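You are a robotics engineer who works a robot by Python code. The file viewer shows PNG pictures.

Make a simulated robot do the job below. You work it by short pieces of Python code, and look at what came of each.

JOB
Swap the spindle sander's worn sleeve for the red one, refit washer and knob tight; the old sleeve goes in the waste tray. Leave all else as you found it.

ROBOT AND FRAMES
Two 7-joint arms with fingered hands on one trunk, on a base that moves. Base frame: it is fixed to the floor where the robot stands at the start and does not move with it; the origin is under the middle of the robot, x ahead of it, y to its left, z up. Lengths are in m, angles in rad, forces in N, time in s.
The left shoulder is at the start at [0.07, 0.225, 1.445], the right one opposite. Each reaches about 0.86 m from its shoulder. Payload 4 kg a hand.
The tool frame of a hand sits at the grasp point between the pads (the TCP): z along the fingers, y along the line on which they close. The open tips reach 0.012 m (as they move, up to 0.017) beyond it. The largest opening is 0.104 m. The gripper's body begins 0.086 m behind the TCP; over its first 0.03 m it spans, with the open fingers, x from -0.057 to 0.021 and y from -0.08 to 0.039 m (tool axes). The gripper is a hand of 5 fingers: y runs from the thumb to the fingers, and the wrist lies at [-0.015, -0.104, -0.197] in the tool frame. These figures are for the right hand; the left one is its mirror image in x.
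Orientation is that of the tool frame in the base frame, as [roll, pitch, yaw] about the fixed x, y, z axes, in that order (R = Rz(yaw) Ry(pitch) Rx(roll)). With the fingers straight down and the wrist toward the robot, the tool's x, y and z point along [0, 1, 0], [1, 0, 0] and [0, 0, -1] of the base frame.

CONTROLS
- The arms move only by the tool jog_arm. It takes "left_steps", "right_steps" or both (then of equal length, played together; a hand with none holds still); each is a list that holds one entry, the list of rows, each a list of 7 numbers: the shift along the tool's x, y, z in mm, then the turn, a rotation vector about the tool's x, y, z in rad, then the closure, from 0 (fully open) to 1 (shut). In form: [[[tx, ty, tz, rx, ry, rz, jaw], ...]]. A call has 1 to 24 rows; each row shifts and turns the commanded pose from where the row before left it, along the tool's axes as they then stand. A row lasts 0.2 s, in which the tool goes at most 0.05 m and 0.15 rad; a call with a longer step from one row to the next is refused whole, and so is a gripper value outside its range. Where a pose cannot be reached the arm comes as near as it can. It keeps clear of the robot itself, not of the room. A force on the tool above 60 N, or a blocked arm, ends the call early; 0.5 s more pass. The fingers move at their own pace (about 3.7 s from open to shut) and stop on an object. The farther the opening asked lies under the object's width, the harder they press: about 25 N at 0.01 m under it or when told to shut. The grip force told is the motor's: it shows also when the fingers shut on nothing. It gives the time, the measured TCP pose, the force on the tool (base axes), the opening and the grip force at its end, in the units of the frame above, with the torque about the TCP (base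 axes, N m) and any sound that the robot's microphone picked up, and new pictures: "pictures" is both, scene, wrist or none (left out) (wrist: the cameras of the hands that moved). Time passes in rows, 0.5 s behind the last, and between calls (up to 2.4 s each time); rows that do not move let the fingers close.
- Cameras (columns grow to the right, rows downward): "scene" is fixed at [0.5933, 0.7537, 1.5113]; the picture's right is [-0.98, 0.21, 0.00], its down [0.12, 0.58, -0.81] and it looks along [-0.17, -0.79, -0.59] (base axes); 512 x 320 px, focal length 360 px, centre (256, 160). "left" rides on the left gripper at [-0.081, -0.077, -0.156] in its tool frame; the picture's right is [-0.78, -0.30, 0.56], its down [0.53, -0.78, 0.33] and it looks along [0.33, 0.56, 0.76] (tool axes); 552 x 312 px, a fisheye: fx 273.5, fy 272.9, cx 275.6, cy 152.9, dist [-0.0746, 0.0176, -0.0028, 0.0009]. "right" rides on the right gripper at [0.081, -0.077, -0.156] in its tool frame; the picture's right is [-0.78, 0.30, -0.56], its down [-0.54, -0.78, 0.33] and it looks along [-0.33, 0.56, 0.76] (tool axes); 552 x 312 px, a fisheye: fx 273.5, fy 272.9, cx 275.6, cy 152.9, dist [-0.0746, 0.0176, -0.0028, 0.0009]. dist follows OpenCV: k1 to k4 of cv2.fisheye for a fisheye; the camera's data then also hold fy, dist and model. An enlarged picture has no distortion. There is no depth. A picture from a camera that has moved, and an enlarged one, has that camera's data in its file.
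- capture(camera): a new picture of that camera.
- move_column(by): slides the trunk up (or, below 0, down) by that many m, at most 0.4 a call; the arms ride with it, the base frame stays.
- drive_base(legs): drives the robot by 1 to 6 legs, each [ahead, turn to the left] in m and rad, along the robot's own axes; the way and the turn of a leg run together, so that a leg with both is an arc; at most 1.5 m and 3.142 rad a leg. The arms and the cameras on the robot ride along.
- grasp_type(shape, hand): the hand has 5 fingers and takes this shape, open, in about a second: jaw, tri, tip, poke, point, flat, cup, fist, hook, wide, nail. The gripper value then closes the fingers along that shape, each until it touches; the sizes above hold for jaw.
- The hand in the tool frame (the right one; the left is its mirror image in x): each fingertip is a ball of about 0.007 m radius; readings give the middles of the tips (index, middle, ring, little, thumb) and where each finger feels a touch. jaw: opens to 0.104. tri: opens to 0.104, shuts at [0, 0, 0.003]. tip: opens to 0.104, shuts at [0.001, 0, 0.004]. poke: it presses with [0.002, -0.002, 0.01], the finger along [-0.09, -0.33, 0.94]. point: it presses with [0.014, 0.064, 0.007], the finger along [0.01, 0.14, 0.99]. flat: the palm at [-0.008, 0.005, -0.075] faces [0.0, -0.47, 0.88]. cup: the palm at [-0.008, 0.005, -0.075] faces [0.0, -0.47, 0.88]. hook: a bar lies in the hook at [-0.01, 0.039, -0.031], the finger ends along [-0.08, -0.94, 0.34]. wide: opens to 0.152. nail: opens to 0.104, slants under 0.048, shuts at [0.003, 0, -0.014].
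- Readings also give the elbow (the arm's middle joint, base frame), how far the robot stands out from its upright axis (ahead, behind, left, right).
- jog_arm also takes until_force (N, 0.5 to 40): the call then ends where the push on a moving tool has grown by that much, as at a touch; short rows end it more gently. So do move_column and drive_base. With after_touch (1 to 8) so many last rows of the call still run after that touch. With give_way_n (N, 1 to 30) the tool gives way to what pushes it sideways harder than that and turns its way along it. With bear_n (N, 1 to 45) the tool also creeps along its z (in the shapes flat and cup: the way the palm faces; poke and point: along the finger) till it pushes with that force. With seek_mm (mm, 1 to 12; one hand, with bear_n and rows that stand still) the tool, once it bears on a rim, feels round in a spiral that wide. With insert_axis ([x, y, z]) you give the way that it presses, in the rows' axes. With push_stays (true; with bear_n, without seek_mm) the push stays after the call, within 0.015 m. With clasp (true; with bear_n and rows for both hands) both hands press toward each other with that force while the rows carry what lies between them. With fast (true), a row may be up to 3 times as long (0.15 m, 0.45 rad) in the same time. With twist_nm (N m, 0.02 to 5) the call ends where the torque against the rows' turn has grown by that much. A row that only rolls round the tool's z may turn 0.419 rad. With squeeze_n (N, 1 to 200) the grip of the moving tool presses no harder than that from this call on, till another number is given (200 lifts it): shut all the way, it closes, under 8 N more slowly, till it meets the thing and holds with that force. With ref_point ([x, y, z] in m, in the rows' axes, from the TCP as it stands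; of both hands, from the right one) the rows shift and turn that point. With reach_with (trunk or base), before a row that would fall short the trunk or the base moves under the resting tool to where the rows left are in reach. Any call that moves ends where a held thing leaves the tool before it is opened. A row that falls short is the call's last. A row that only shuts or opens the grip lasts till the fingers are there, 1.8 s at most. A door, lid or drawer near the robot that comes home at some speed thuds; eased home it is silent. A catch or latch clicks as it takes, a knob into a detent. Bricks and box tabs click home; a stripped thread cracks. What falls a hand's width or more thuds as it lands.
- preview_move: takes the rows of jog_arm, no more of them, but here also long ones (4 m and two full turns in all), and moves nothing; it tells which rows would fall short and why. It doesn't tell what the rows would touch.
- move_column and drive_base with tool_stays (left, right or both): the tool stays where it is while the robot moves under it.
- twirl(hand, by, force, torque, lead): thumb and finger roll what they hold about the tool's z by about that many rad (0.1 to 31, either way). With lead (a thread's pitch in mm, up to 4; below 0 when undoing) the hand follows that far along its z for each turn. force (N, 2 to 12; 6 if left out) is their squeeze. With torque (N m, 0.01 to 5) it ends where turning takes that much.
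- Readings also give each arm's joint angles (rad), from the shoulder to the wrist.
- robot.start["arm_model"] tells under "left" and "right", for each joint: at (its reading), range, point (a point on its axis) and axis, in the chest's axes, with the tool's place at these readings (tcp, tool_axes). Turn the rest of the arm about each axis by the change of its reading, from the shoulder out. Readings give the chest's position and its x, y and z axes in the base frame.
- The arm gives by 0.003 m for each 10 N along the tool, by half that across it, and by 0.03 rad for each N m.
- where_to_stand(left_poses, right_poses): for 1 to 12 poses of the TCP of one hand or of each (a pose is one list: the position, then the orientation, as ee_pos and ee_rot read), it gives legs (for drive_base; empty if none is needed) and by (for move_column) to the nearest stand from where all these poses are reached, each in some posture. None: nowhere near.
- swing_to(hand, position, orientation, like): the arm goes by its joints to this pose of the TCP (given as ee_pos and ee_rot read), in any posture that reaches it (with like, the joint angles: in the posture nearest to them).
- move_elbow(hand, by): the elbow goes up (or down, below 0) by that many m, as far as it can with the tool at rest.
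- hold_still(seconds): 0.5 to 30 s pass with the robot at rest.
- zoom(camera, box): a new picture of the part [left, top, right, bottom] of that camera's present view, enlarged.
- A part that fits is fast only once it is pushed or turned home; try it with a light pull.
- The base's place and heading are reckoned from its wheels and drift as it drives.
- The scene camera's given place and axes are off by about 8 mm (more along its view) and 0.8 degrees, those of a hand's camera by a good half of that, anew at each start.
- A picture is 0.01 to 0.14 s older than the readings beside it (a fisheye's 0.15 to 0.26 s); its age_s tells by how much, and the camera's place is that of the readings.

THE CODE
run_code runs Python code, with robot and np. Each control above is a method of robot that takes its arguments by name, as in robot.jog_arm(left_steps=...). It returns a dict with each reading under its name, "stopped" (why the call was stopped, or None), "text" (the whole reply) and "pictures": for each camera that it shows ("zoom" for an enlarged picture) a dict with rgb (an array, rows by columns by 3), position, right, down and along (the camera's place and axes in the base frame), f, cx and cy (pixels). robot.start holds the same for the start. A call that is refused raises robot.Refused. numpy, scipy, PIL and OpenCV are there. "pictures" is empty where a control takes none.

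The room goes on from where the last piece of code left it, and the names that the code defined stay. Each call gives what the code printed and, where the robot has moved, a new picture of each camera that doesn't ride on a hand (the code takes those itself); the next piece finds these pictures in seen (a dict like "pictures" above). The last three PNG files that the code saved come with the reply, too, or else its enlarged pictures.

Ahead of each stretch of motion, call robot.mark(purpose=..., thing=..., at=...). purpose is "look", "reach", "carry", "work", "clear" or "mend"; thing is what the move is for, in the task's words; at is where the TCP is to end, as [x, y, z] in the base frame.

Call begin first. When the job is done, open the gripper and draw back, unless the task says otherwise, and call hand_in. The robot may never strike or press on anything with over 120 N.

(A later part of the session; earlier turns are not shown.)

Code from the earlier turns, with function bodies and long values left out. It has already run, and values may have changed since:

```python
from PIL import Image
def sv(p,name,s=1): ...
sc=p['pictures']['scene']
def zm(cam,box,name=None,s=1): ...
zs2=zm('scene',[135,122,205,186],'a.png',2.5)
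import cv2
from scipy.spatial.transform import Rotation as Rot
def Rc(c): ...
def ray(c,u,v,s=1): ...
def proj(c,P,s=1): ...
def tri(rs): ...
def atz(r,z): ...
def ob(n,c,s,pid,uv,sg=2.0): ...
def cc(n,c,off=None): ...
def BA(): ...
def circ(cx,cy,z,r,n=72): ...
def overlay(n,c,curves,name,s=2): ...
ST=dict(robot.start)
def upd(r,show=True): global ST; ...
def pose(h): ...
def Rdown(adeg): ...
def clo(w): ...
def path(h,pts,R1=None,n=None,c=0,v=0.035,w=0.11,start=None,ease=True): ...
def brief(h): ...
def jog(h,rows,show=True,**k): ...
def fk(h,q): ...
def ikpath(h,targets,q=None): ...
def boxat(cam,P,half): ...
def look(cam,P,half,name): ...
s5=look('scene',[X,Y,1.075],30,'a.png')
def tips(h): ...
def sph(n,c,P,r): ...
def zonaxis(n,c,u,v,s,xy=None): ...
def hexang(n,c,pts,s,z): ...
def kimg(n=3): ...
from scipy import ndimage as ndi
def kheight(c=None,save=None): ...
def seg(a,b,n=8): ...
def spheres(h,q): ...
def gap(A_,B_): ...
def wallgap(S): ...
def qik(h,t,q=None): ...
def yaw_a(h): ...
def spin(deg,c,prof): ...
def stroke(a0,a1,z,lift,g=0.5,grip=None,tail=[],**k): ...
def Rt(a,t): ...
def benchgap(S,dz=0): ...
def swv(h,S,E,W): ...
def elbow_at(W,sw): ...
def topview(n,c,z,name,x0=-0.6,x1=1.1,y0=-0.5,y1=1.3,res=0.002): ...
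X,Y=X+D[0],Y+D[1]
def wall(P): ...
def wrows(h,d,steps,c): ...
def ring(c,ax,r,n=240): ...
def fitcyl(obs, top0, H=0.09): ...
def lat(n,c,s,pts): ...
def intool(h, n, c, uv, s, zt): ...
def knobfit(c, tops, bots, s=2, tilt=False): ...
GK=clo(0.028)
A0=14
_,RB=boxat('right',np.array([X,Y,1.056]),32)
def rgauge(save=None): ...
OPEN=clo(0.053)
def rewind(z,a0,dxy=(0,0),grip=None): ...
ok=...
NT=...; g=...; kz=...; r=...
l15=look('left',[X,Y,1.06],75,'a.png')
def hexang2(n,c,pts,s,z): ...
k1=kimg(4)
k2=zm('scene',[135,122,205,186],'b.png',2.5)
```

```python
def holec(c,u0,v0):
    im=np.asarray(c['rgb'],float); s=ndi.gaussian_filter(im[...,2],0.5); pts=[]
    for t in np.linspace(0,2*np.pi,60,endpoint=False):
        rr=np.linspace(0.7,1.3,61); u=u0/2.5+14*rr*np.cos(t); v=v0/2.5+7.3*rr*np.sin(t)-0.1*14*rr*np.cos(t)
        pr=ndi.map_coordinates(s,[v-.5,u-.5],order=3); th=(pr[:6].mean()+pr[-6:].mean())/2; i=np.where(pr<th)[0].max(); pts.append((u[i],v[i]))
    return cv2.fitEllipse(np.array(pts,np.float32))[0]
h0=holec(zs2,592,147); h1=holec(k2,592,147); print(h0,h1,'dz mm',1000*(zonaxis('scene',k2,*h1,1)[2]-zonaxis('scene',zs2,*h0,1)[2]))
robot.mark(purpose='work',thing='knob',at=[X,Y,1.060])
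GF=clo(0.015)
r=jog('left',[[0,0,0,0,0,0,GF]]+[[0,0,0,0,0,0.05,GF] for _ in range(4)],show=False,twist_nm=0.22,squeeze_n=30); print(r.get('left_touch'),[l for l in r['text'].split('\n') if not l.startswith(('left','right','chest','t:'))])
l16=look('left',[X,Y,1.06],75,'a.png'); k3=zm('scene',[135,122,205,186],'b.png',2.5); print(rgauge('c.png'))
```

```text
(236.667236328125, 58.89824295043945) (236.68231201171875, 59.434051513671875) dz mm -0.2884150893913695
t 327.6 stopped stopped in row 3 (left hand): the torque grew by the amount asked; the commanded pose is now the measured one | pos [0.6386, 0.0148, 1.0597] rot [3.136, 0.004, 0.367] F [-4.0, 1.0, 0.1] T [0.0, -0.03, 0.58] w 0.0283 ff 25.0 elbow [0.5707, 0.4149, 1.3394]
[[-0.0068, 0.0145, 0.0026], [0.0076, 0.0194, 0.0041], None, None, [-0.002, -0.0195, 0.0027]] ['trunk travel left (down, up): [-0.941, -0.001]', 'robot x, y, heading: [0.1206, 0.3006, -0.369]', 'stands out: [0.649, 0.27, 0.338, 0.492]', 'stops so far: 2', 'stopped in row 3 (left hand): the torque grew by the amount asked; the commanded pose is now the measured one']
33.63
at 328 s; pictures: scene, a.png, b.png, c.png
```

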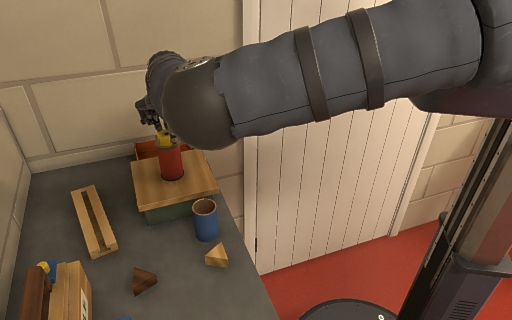

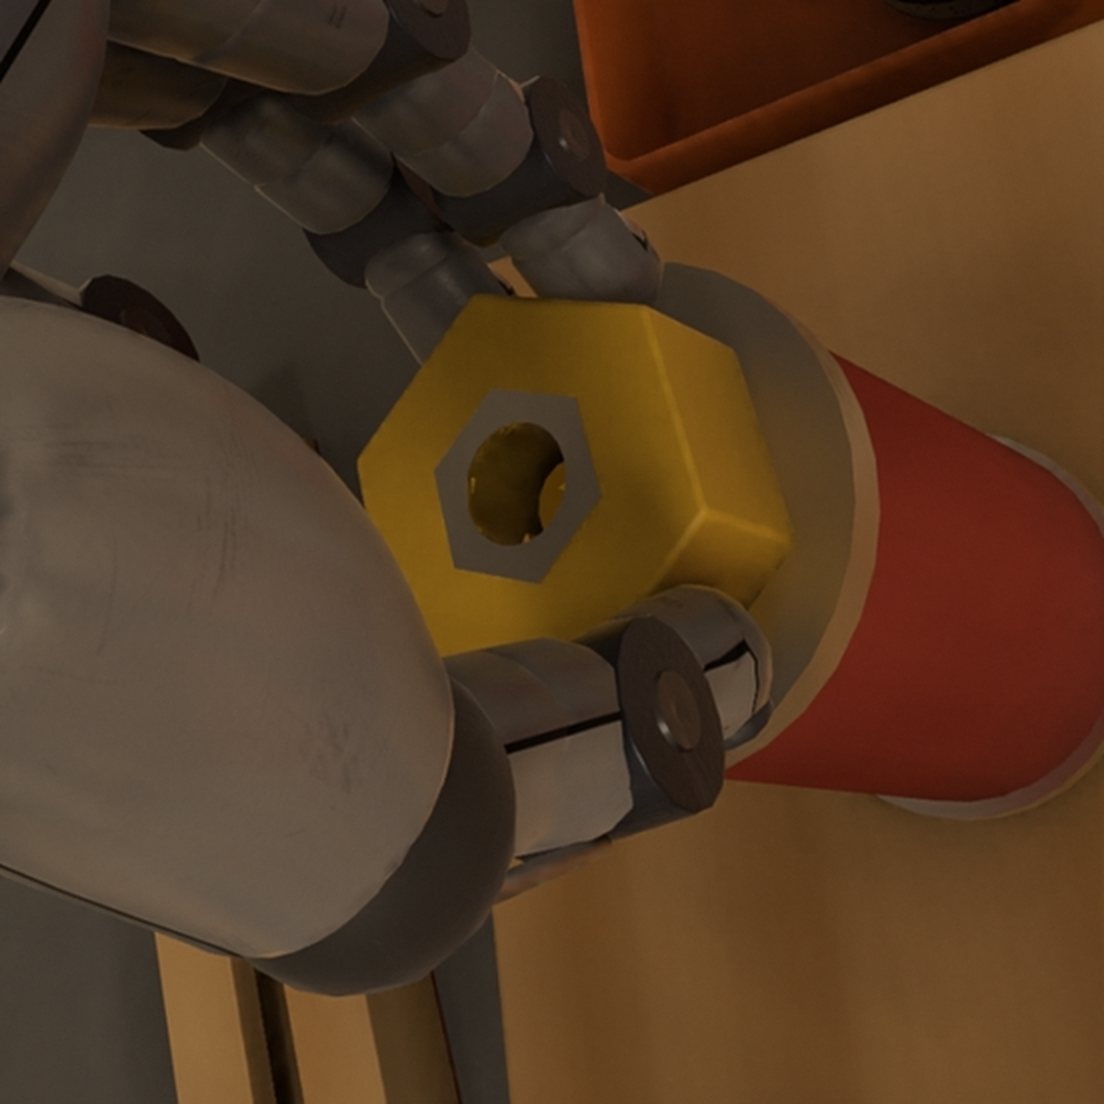

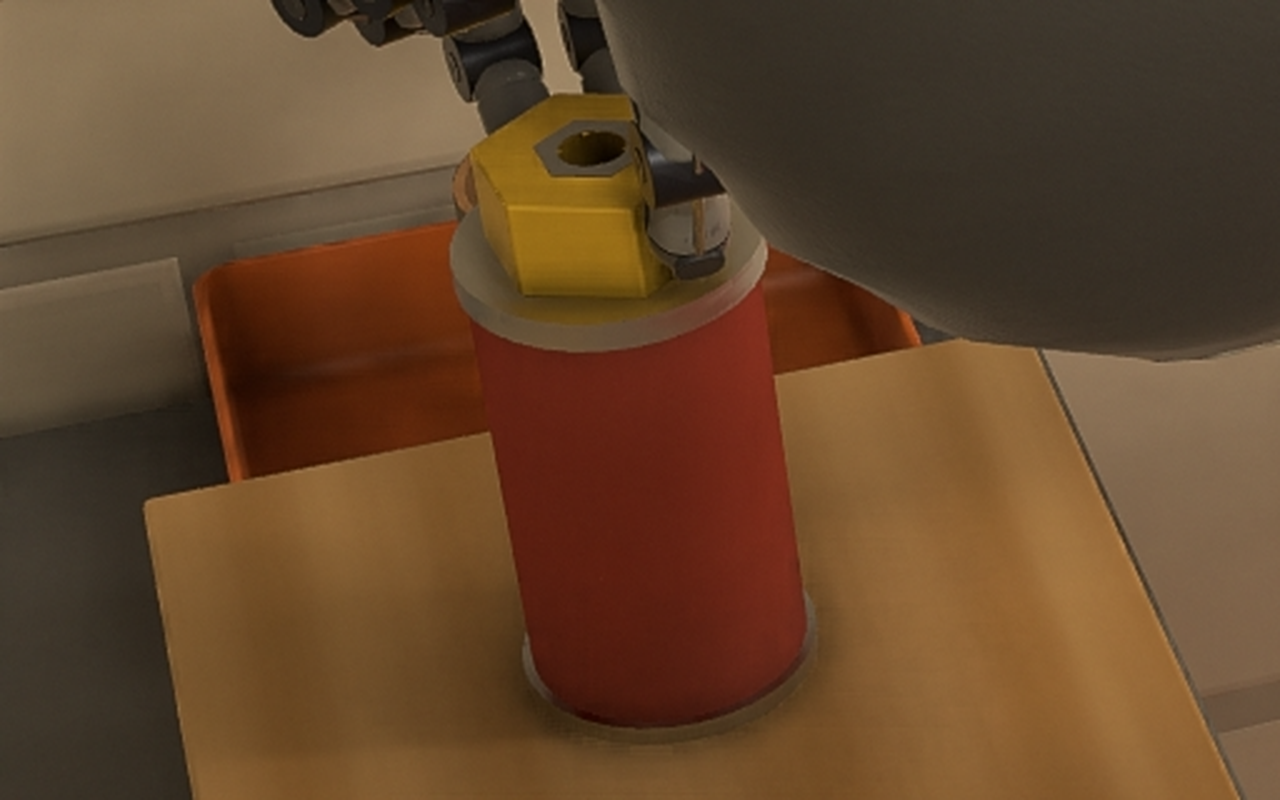

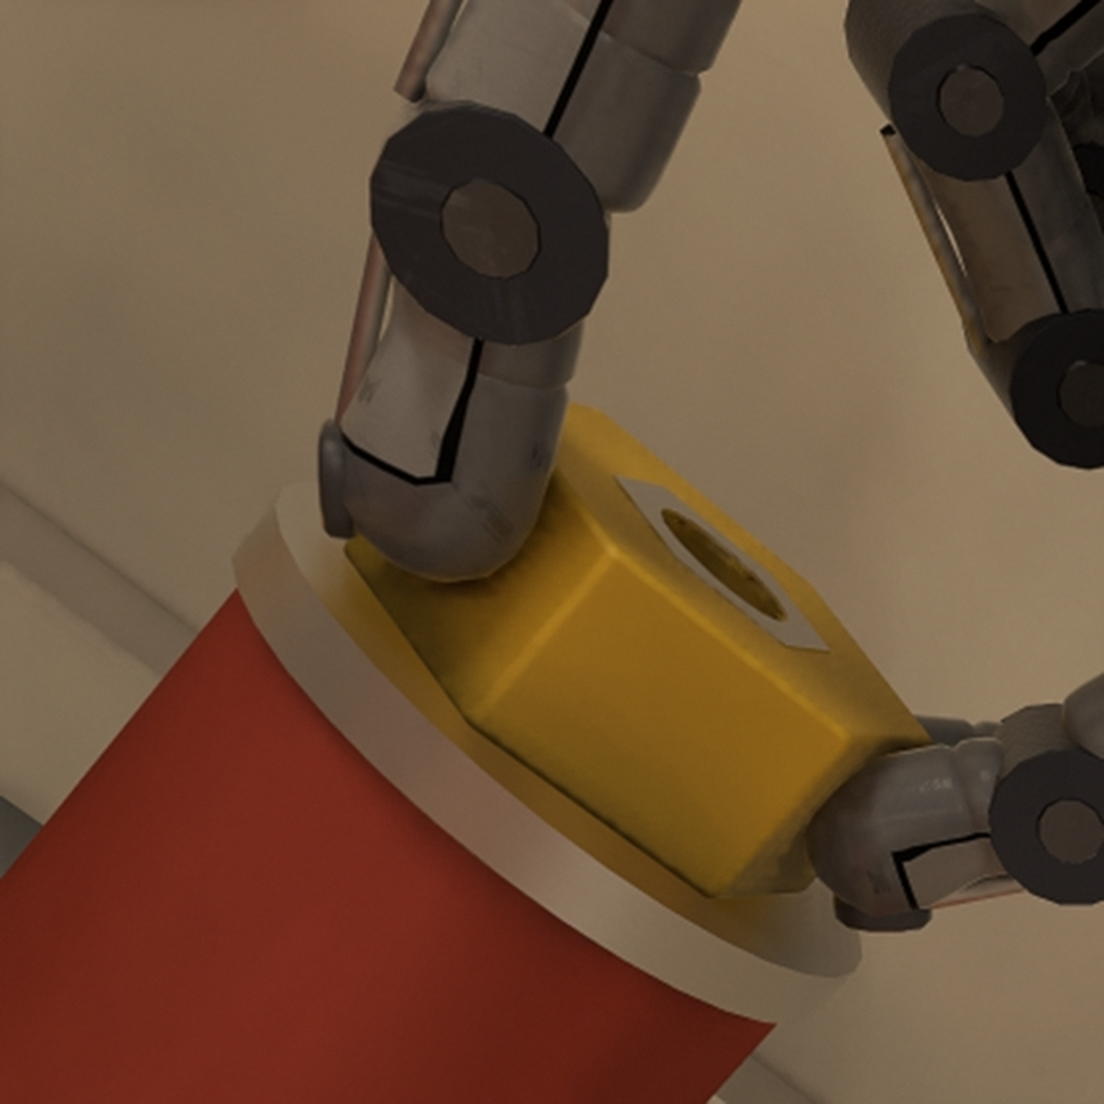

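```python
robot.mark(purpose='clear',thing='knob',at=[0.50,0.14,1.17])
r=jog('left',[[0,0,0,0,0,0,clo(0.07)]],show=False)
p0,_=pose('left')
rows=path('left',[[p0[0],p0[1],1.11],[p0[0]-0.03,p0[1]+0.03,1.16],[0.50,0.14,1.17]],Rdown(-55),c=0)
pv=robot.preview_move(left_steps=[rows])['text']; print(pv)
r=jog('left',rows)
k4=zm('scene',[135,122,205,186],'a.png',2.5); print(kheight(k4),kheight(zs2))
r16=look('right',[0.64,-0.03,0.97],95,'b.png')
now=robot.capture(camera='scene')['pictures']['scene']
Image.fromarray(np.hstack([np.asarray(sc['rgb'])[100:,:290],np.asarray(now['rgb'])[100:,:290]]).astype('uint8')).resize((1450,550),Image.LANCZOS).save('c.png')
```

```text
t 329.3 stopped None | pos [0.6402, 0.0152, 1.0611] rot [3.137, 0.005, 0.352] F [-0.1, -0.6, -0.2] T [-0.02, 0.0, -0.02] w 0.0693 ff 0.1 elbow [0.5707, 0.4149, 1.3394]
every row is in reach
left fingertips at the last pose, as now bent (base frame): [[0.516, 0.101, 1.165], [0.531, 0.111, 1.165], [0.517, 0.159, 1.226], [0.524, 0.168, 1.231], [0.475, 0.176, 1.166]]
t: 332.5
left_ee_pos: [0.4993, 0.1397, 1.1677]
left_ee_rot: [3.141, -0.001, 0.602]
left_wrist_force: [-1.0, 0.1, -0.2]
left_ft_torque: [-0.02, 0.0, 0.02]
left_gripper_width: 0.1032
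left_finger_force: 0.1
left_shape: tri
left_fingertips: [[-0.0086, 0.0584, 0.0031], [0.0091, 0.0585, 0.0035], [0.0256, -0.0067, -0.0563], [0.0359, -0.0085, -0.0619], [-0.0002, -0.06, 0.0018]]
left_joint angles: [1.344, 0.504, -1.639, 2.208, 0.705, -1.283, 1.21]
left_elbow: [0.5879, 0.5137, 1.3758]
right_ee_pos: [0.4702, -0.1088, 1.0705]
right_ee_rot: [2.489, 0.14, 1.462]
right_wrist_force: [0.4, 0.4, 1.4]
right_ft_torque: [0.01, -0.04, -0.02]
right_gripper_width: 0.0774
right_finger_force: 0.0
right_shape: tri
right_fingertips: [[0.0085, 0.0453, 0.004], [-0.0089, 0.0451, 0.0041], [-0.0254, -0.0062, -0.0563], [-0.0369, -0.0084, -0.0616], [0.0002, -0.0465, 0.0033]]
right_joint angles: [-0.377, 0.625, -0.131, 2.07, -0.042, -0.297, 0.435]
right_elbow: [-0.0408, -0.0866, 1.1862]
left joints allow a turn about the tool's z of: [4.014, -1.745]
trunk travel left (down, up): [-0.941, -0.001]
robot x, y, heading: [0.1206, 0.3006, -0.369]
stands out: [0.527, 0.27, 0.429, 0.492]
chest position: [0.1189, 0.3012, 1.4455]
chest axes: [[0.9331, -0.3595, -0.0001], [0.3595, 0.9331, 0.0], [0.0001, 0.0, 1.0]]
stops so far: 2
None (array([0.6426, 0.0181, 1.0654]), 881.0)
at 332 s; pictures: scene, a.png, b.png, c.png
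```

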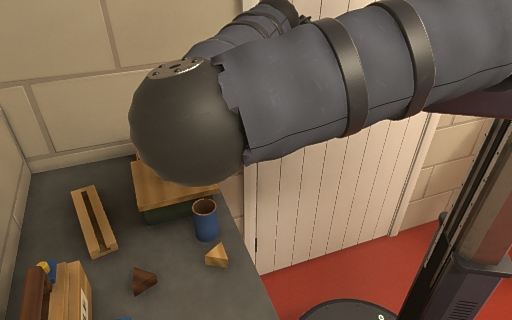

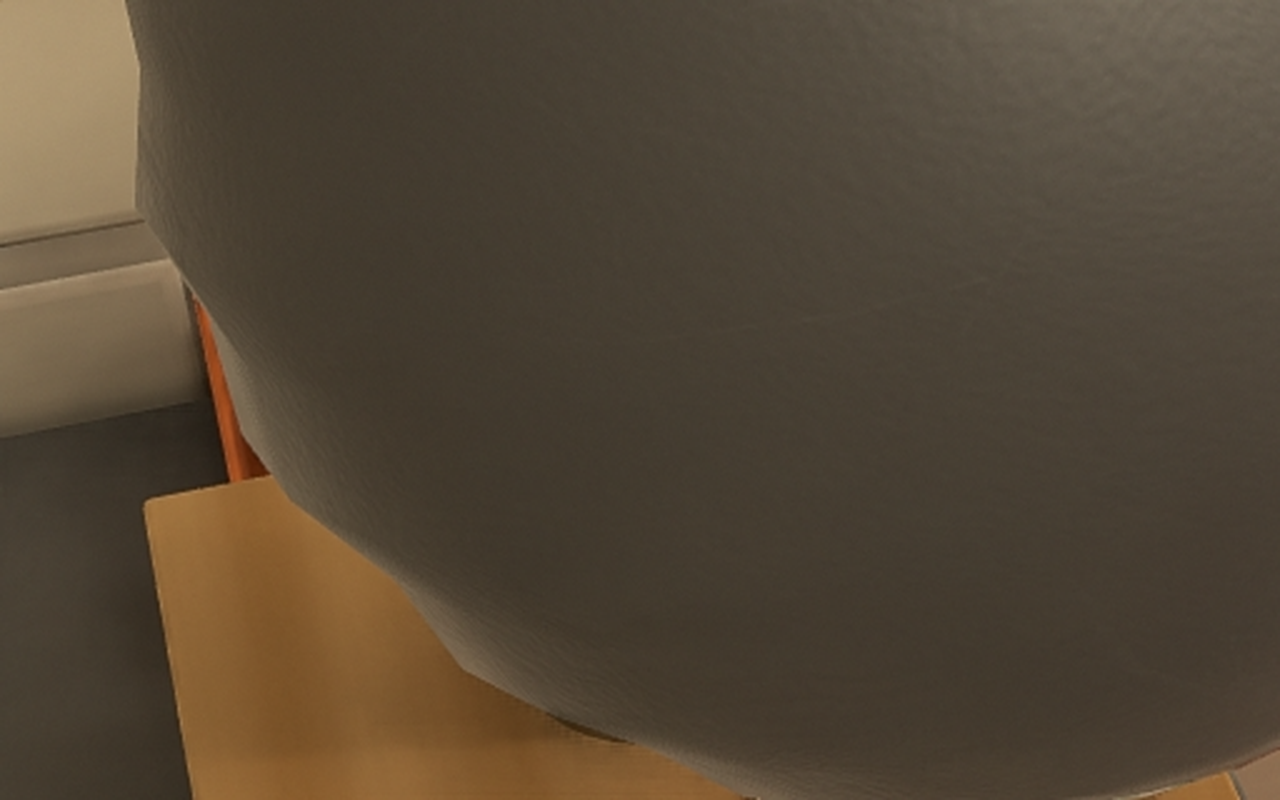

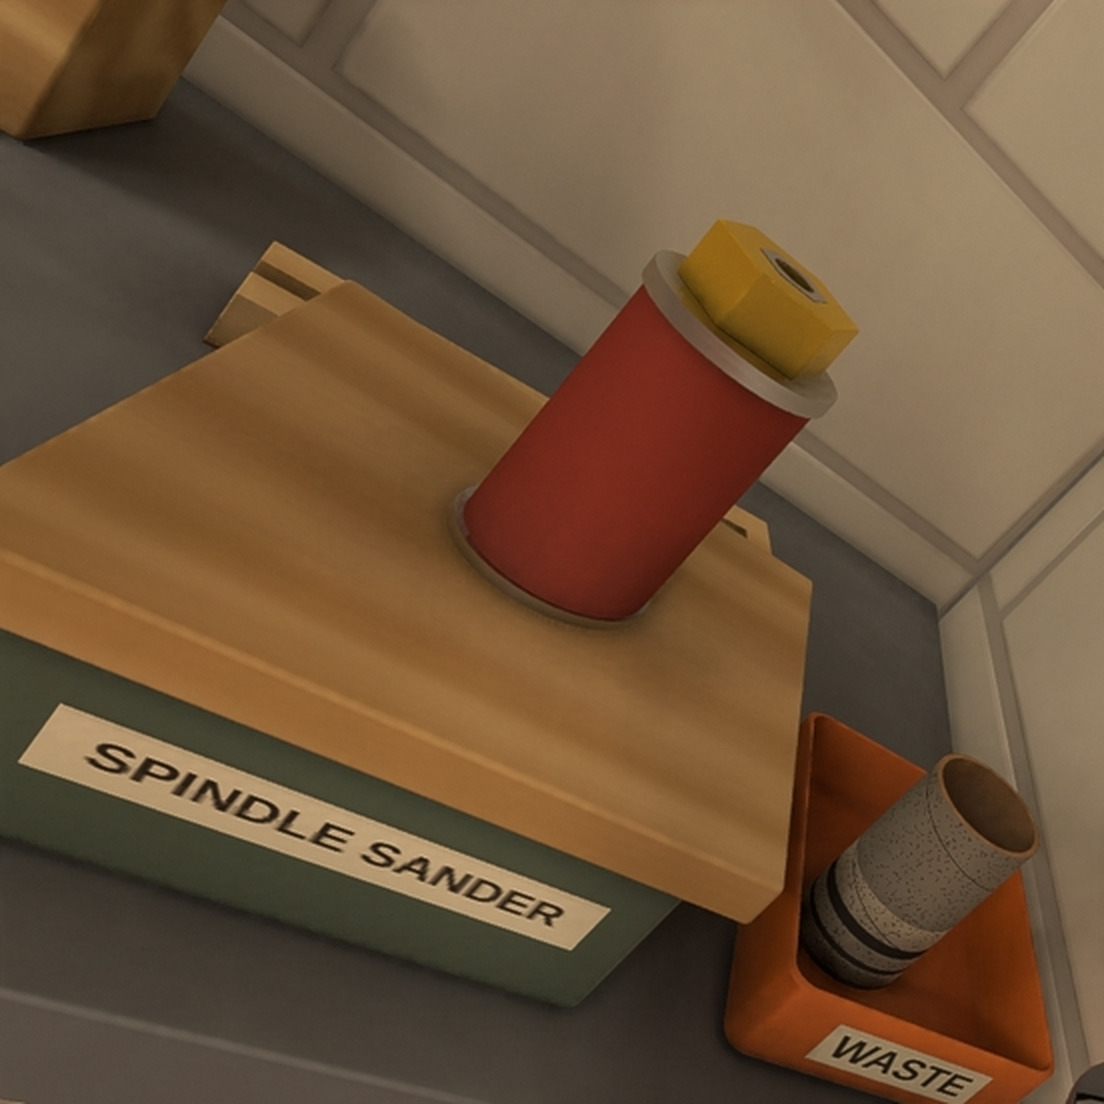

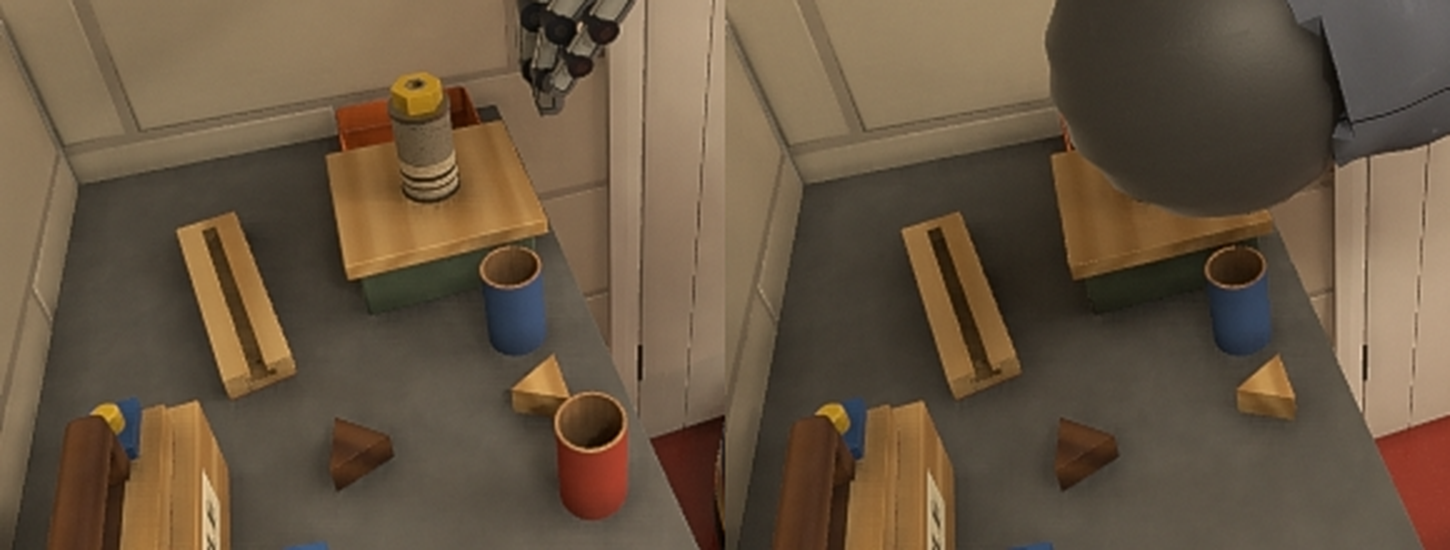

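Request:
hand_in()

```text
Handed in.
```

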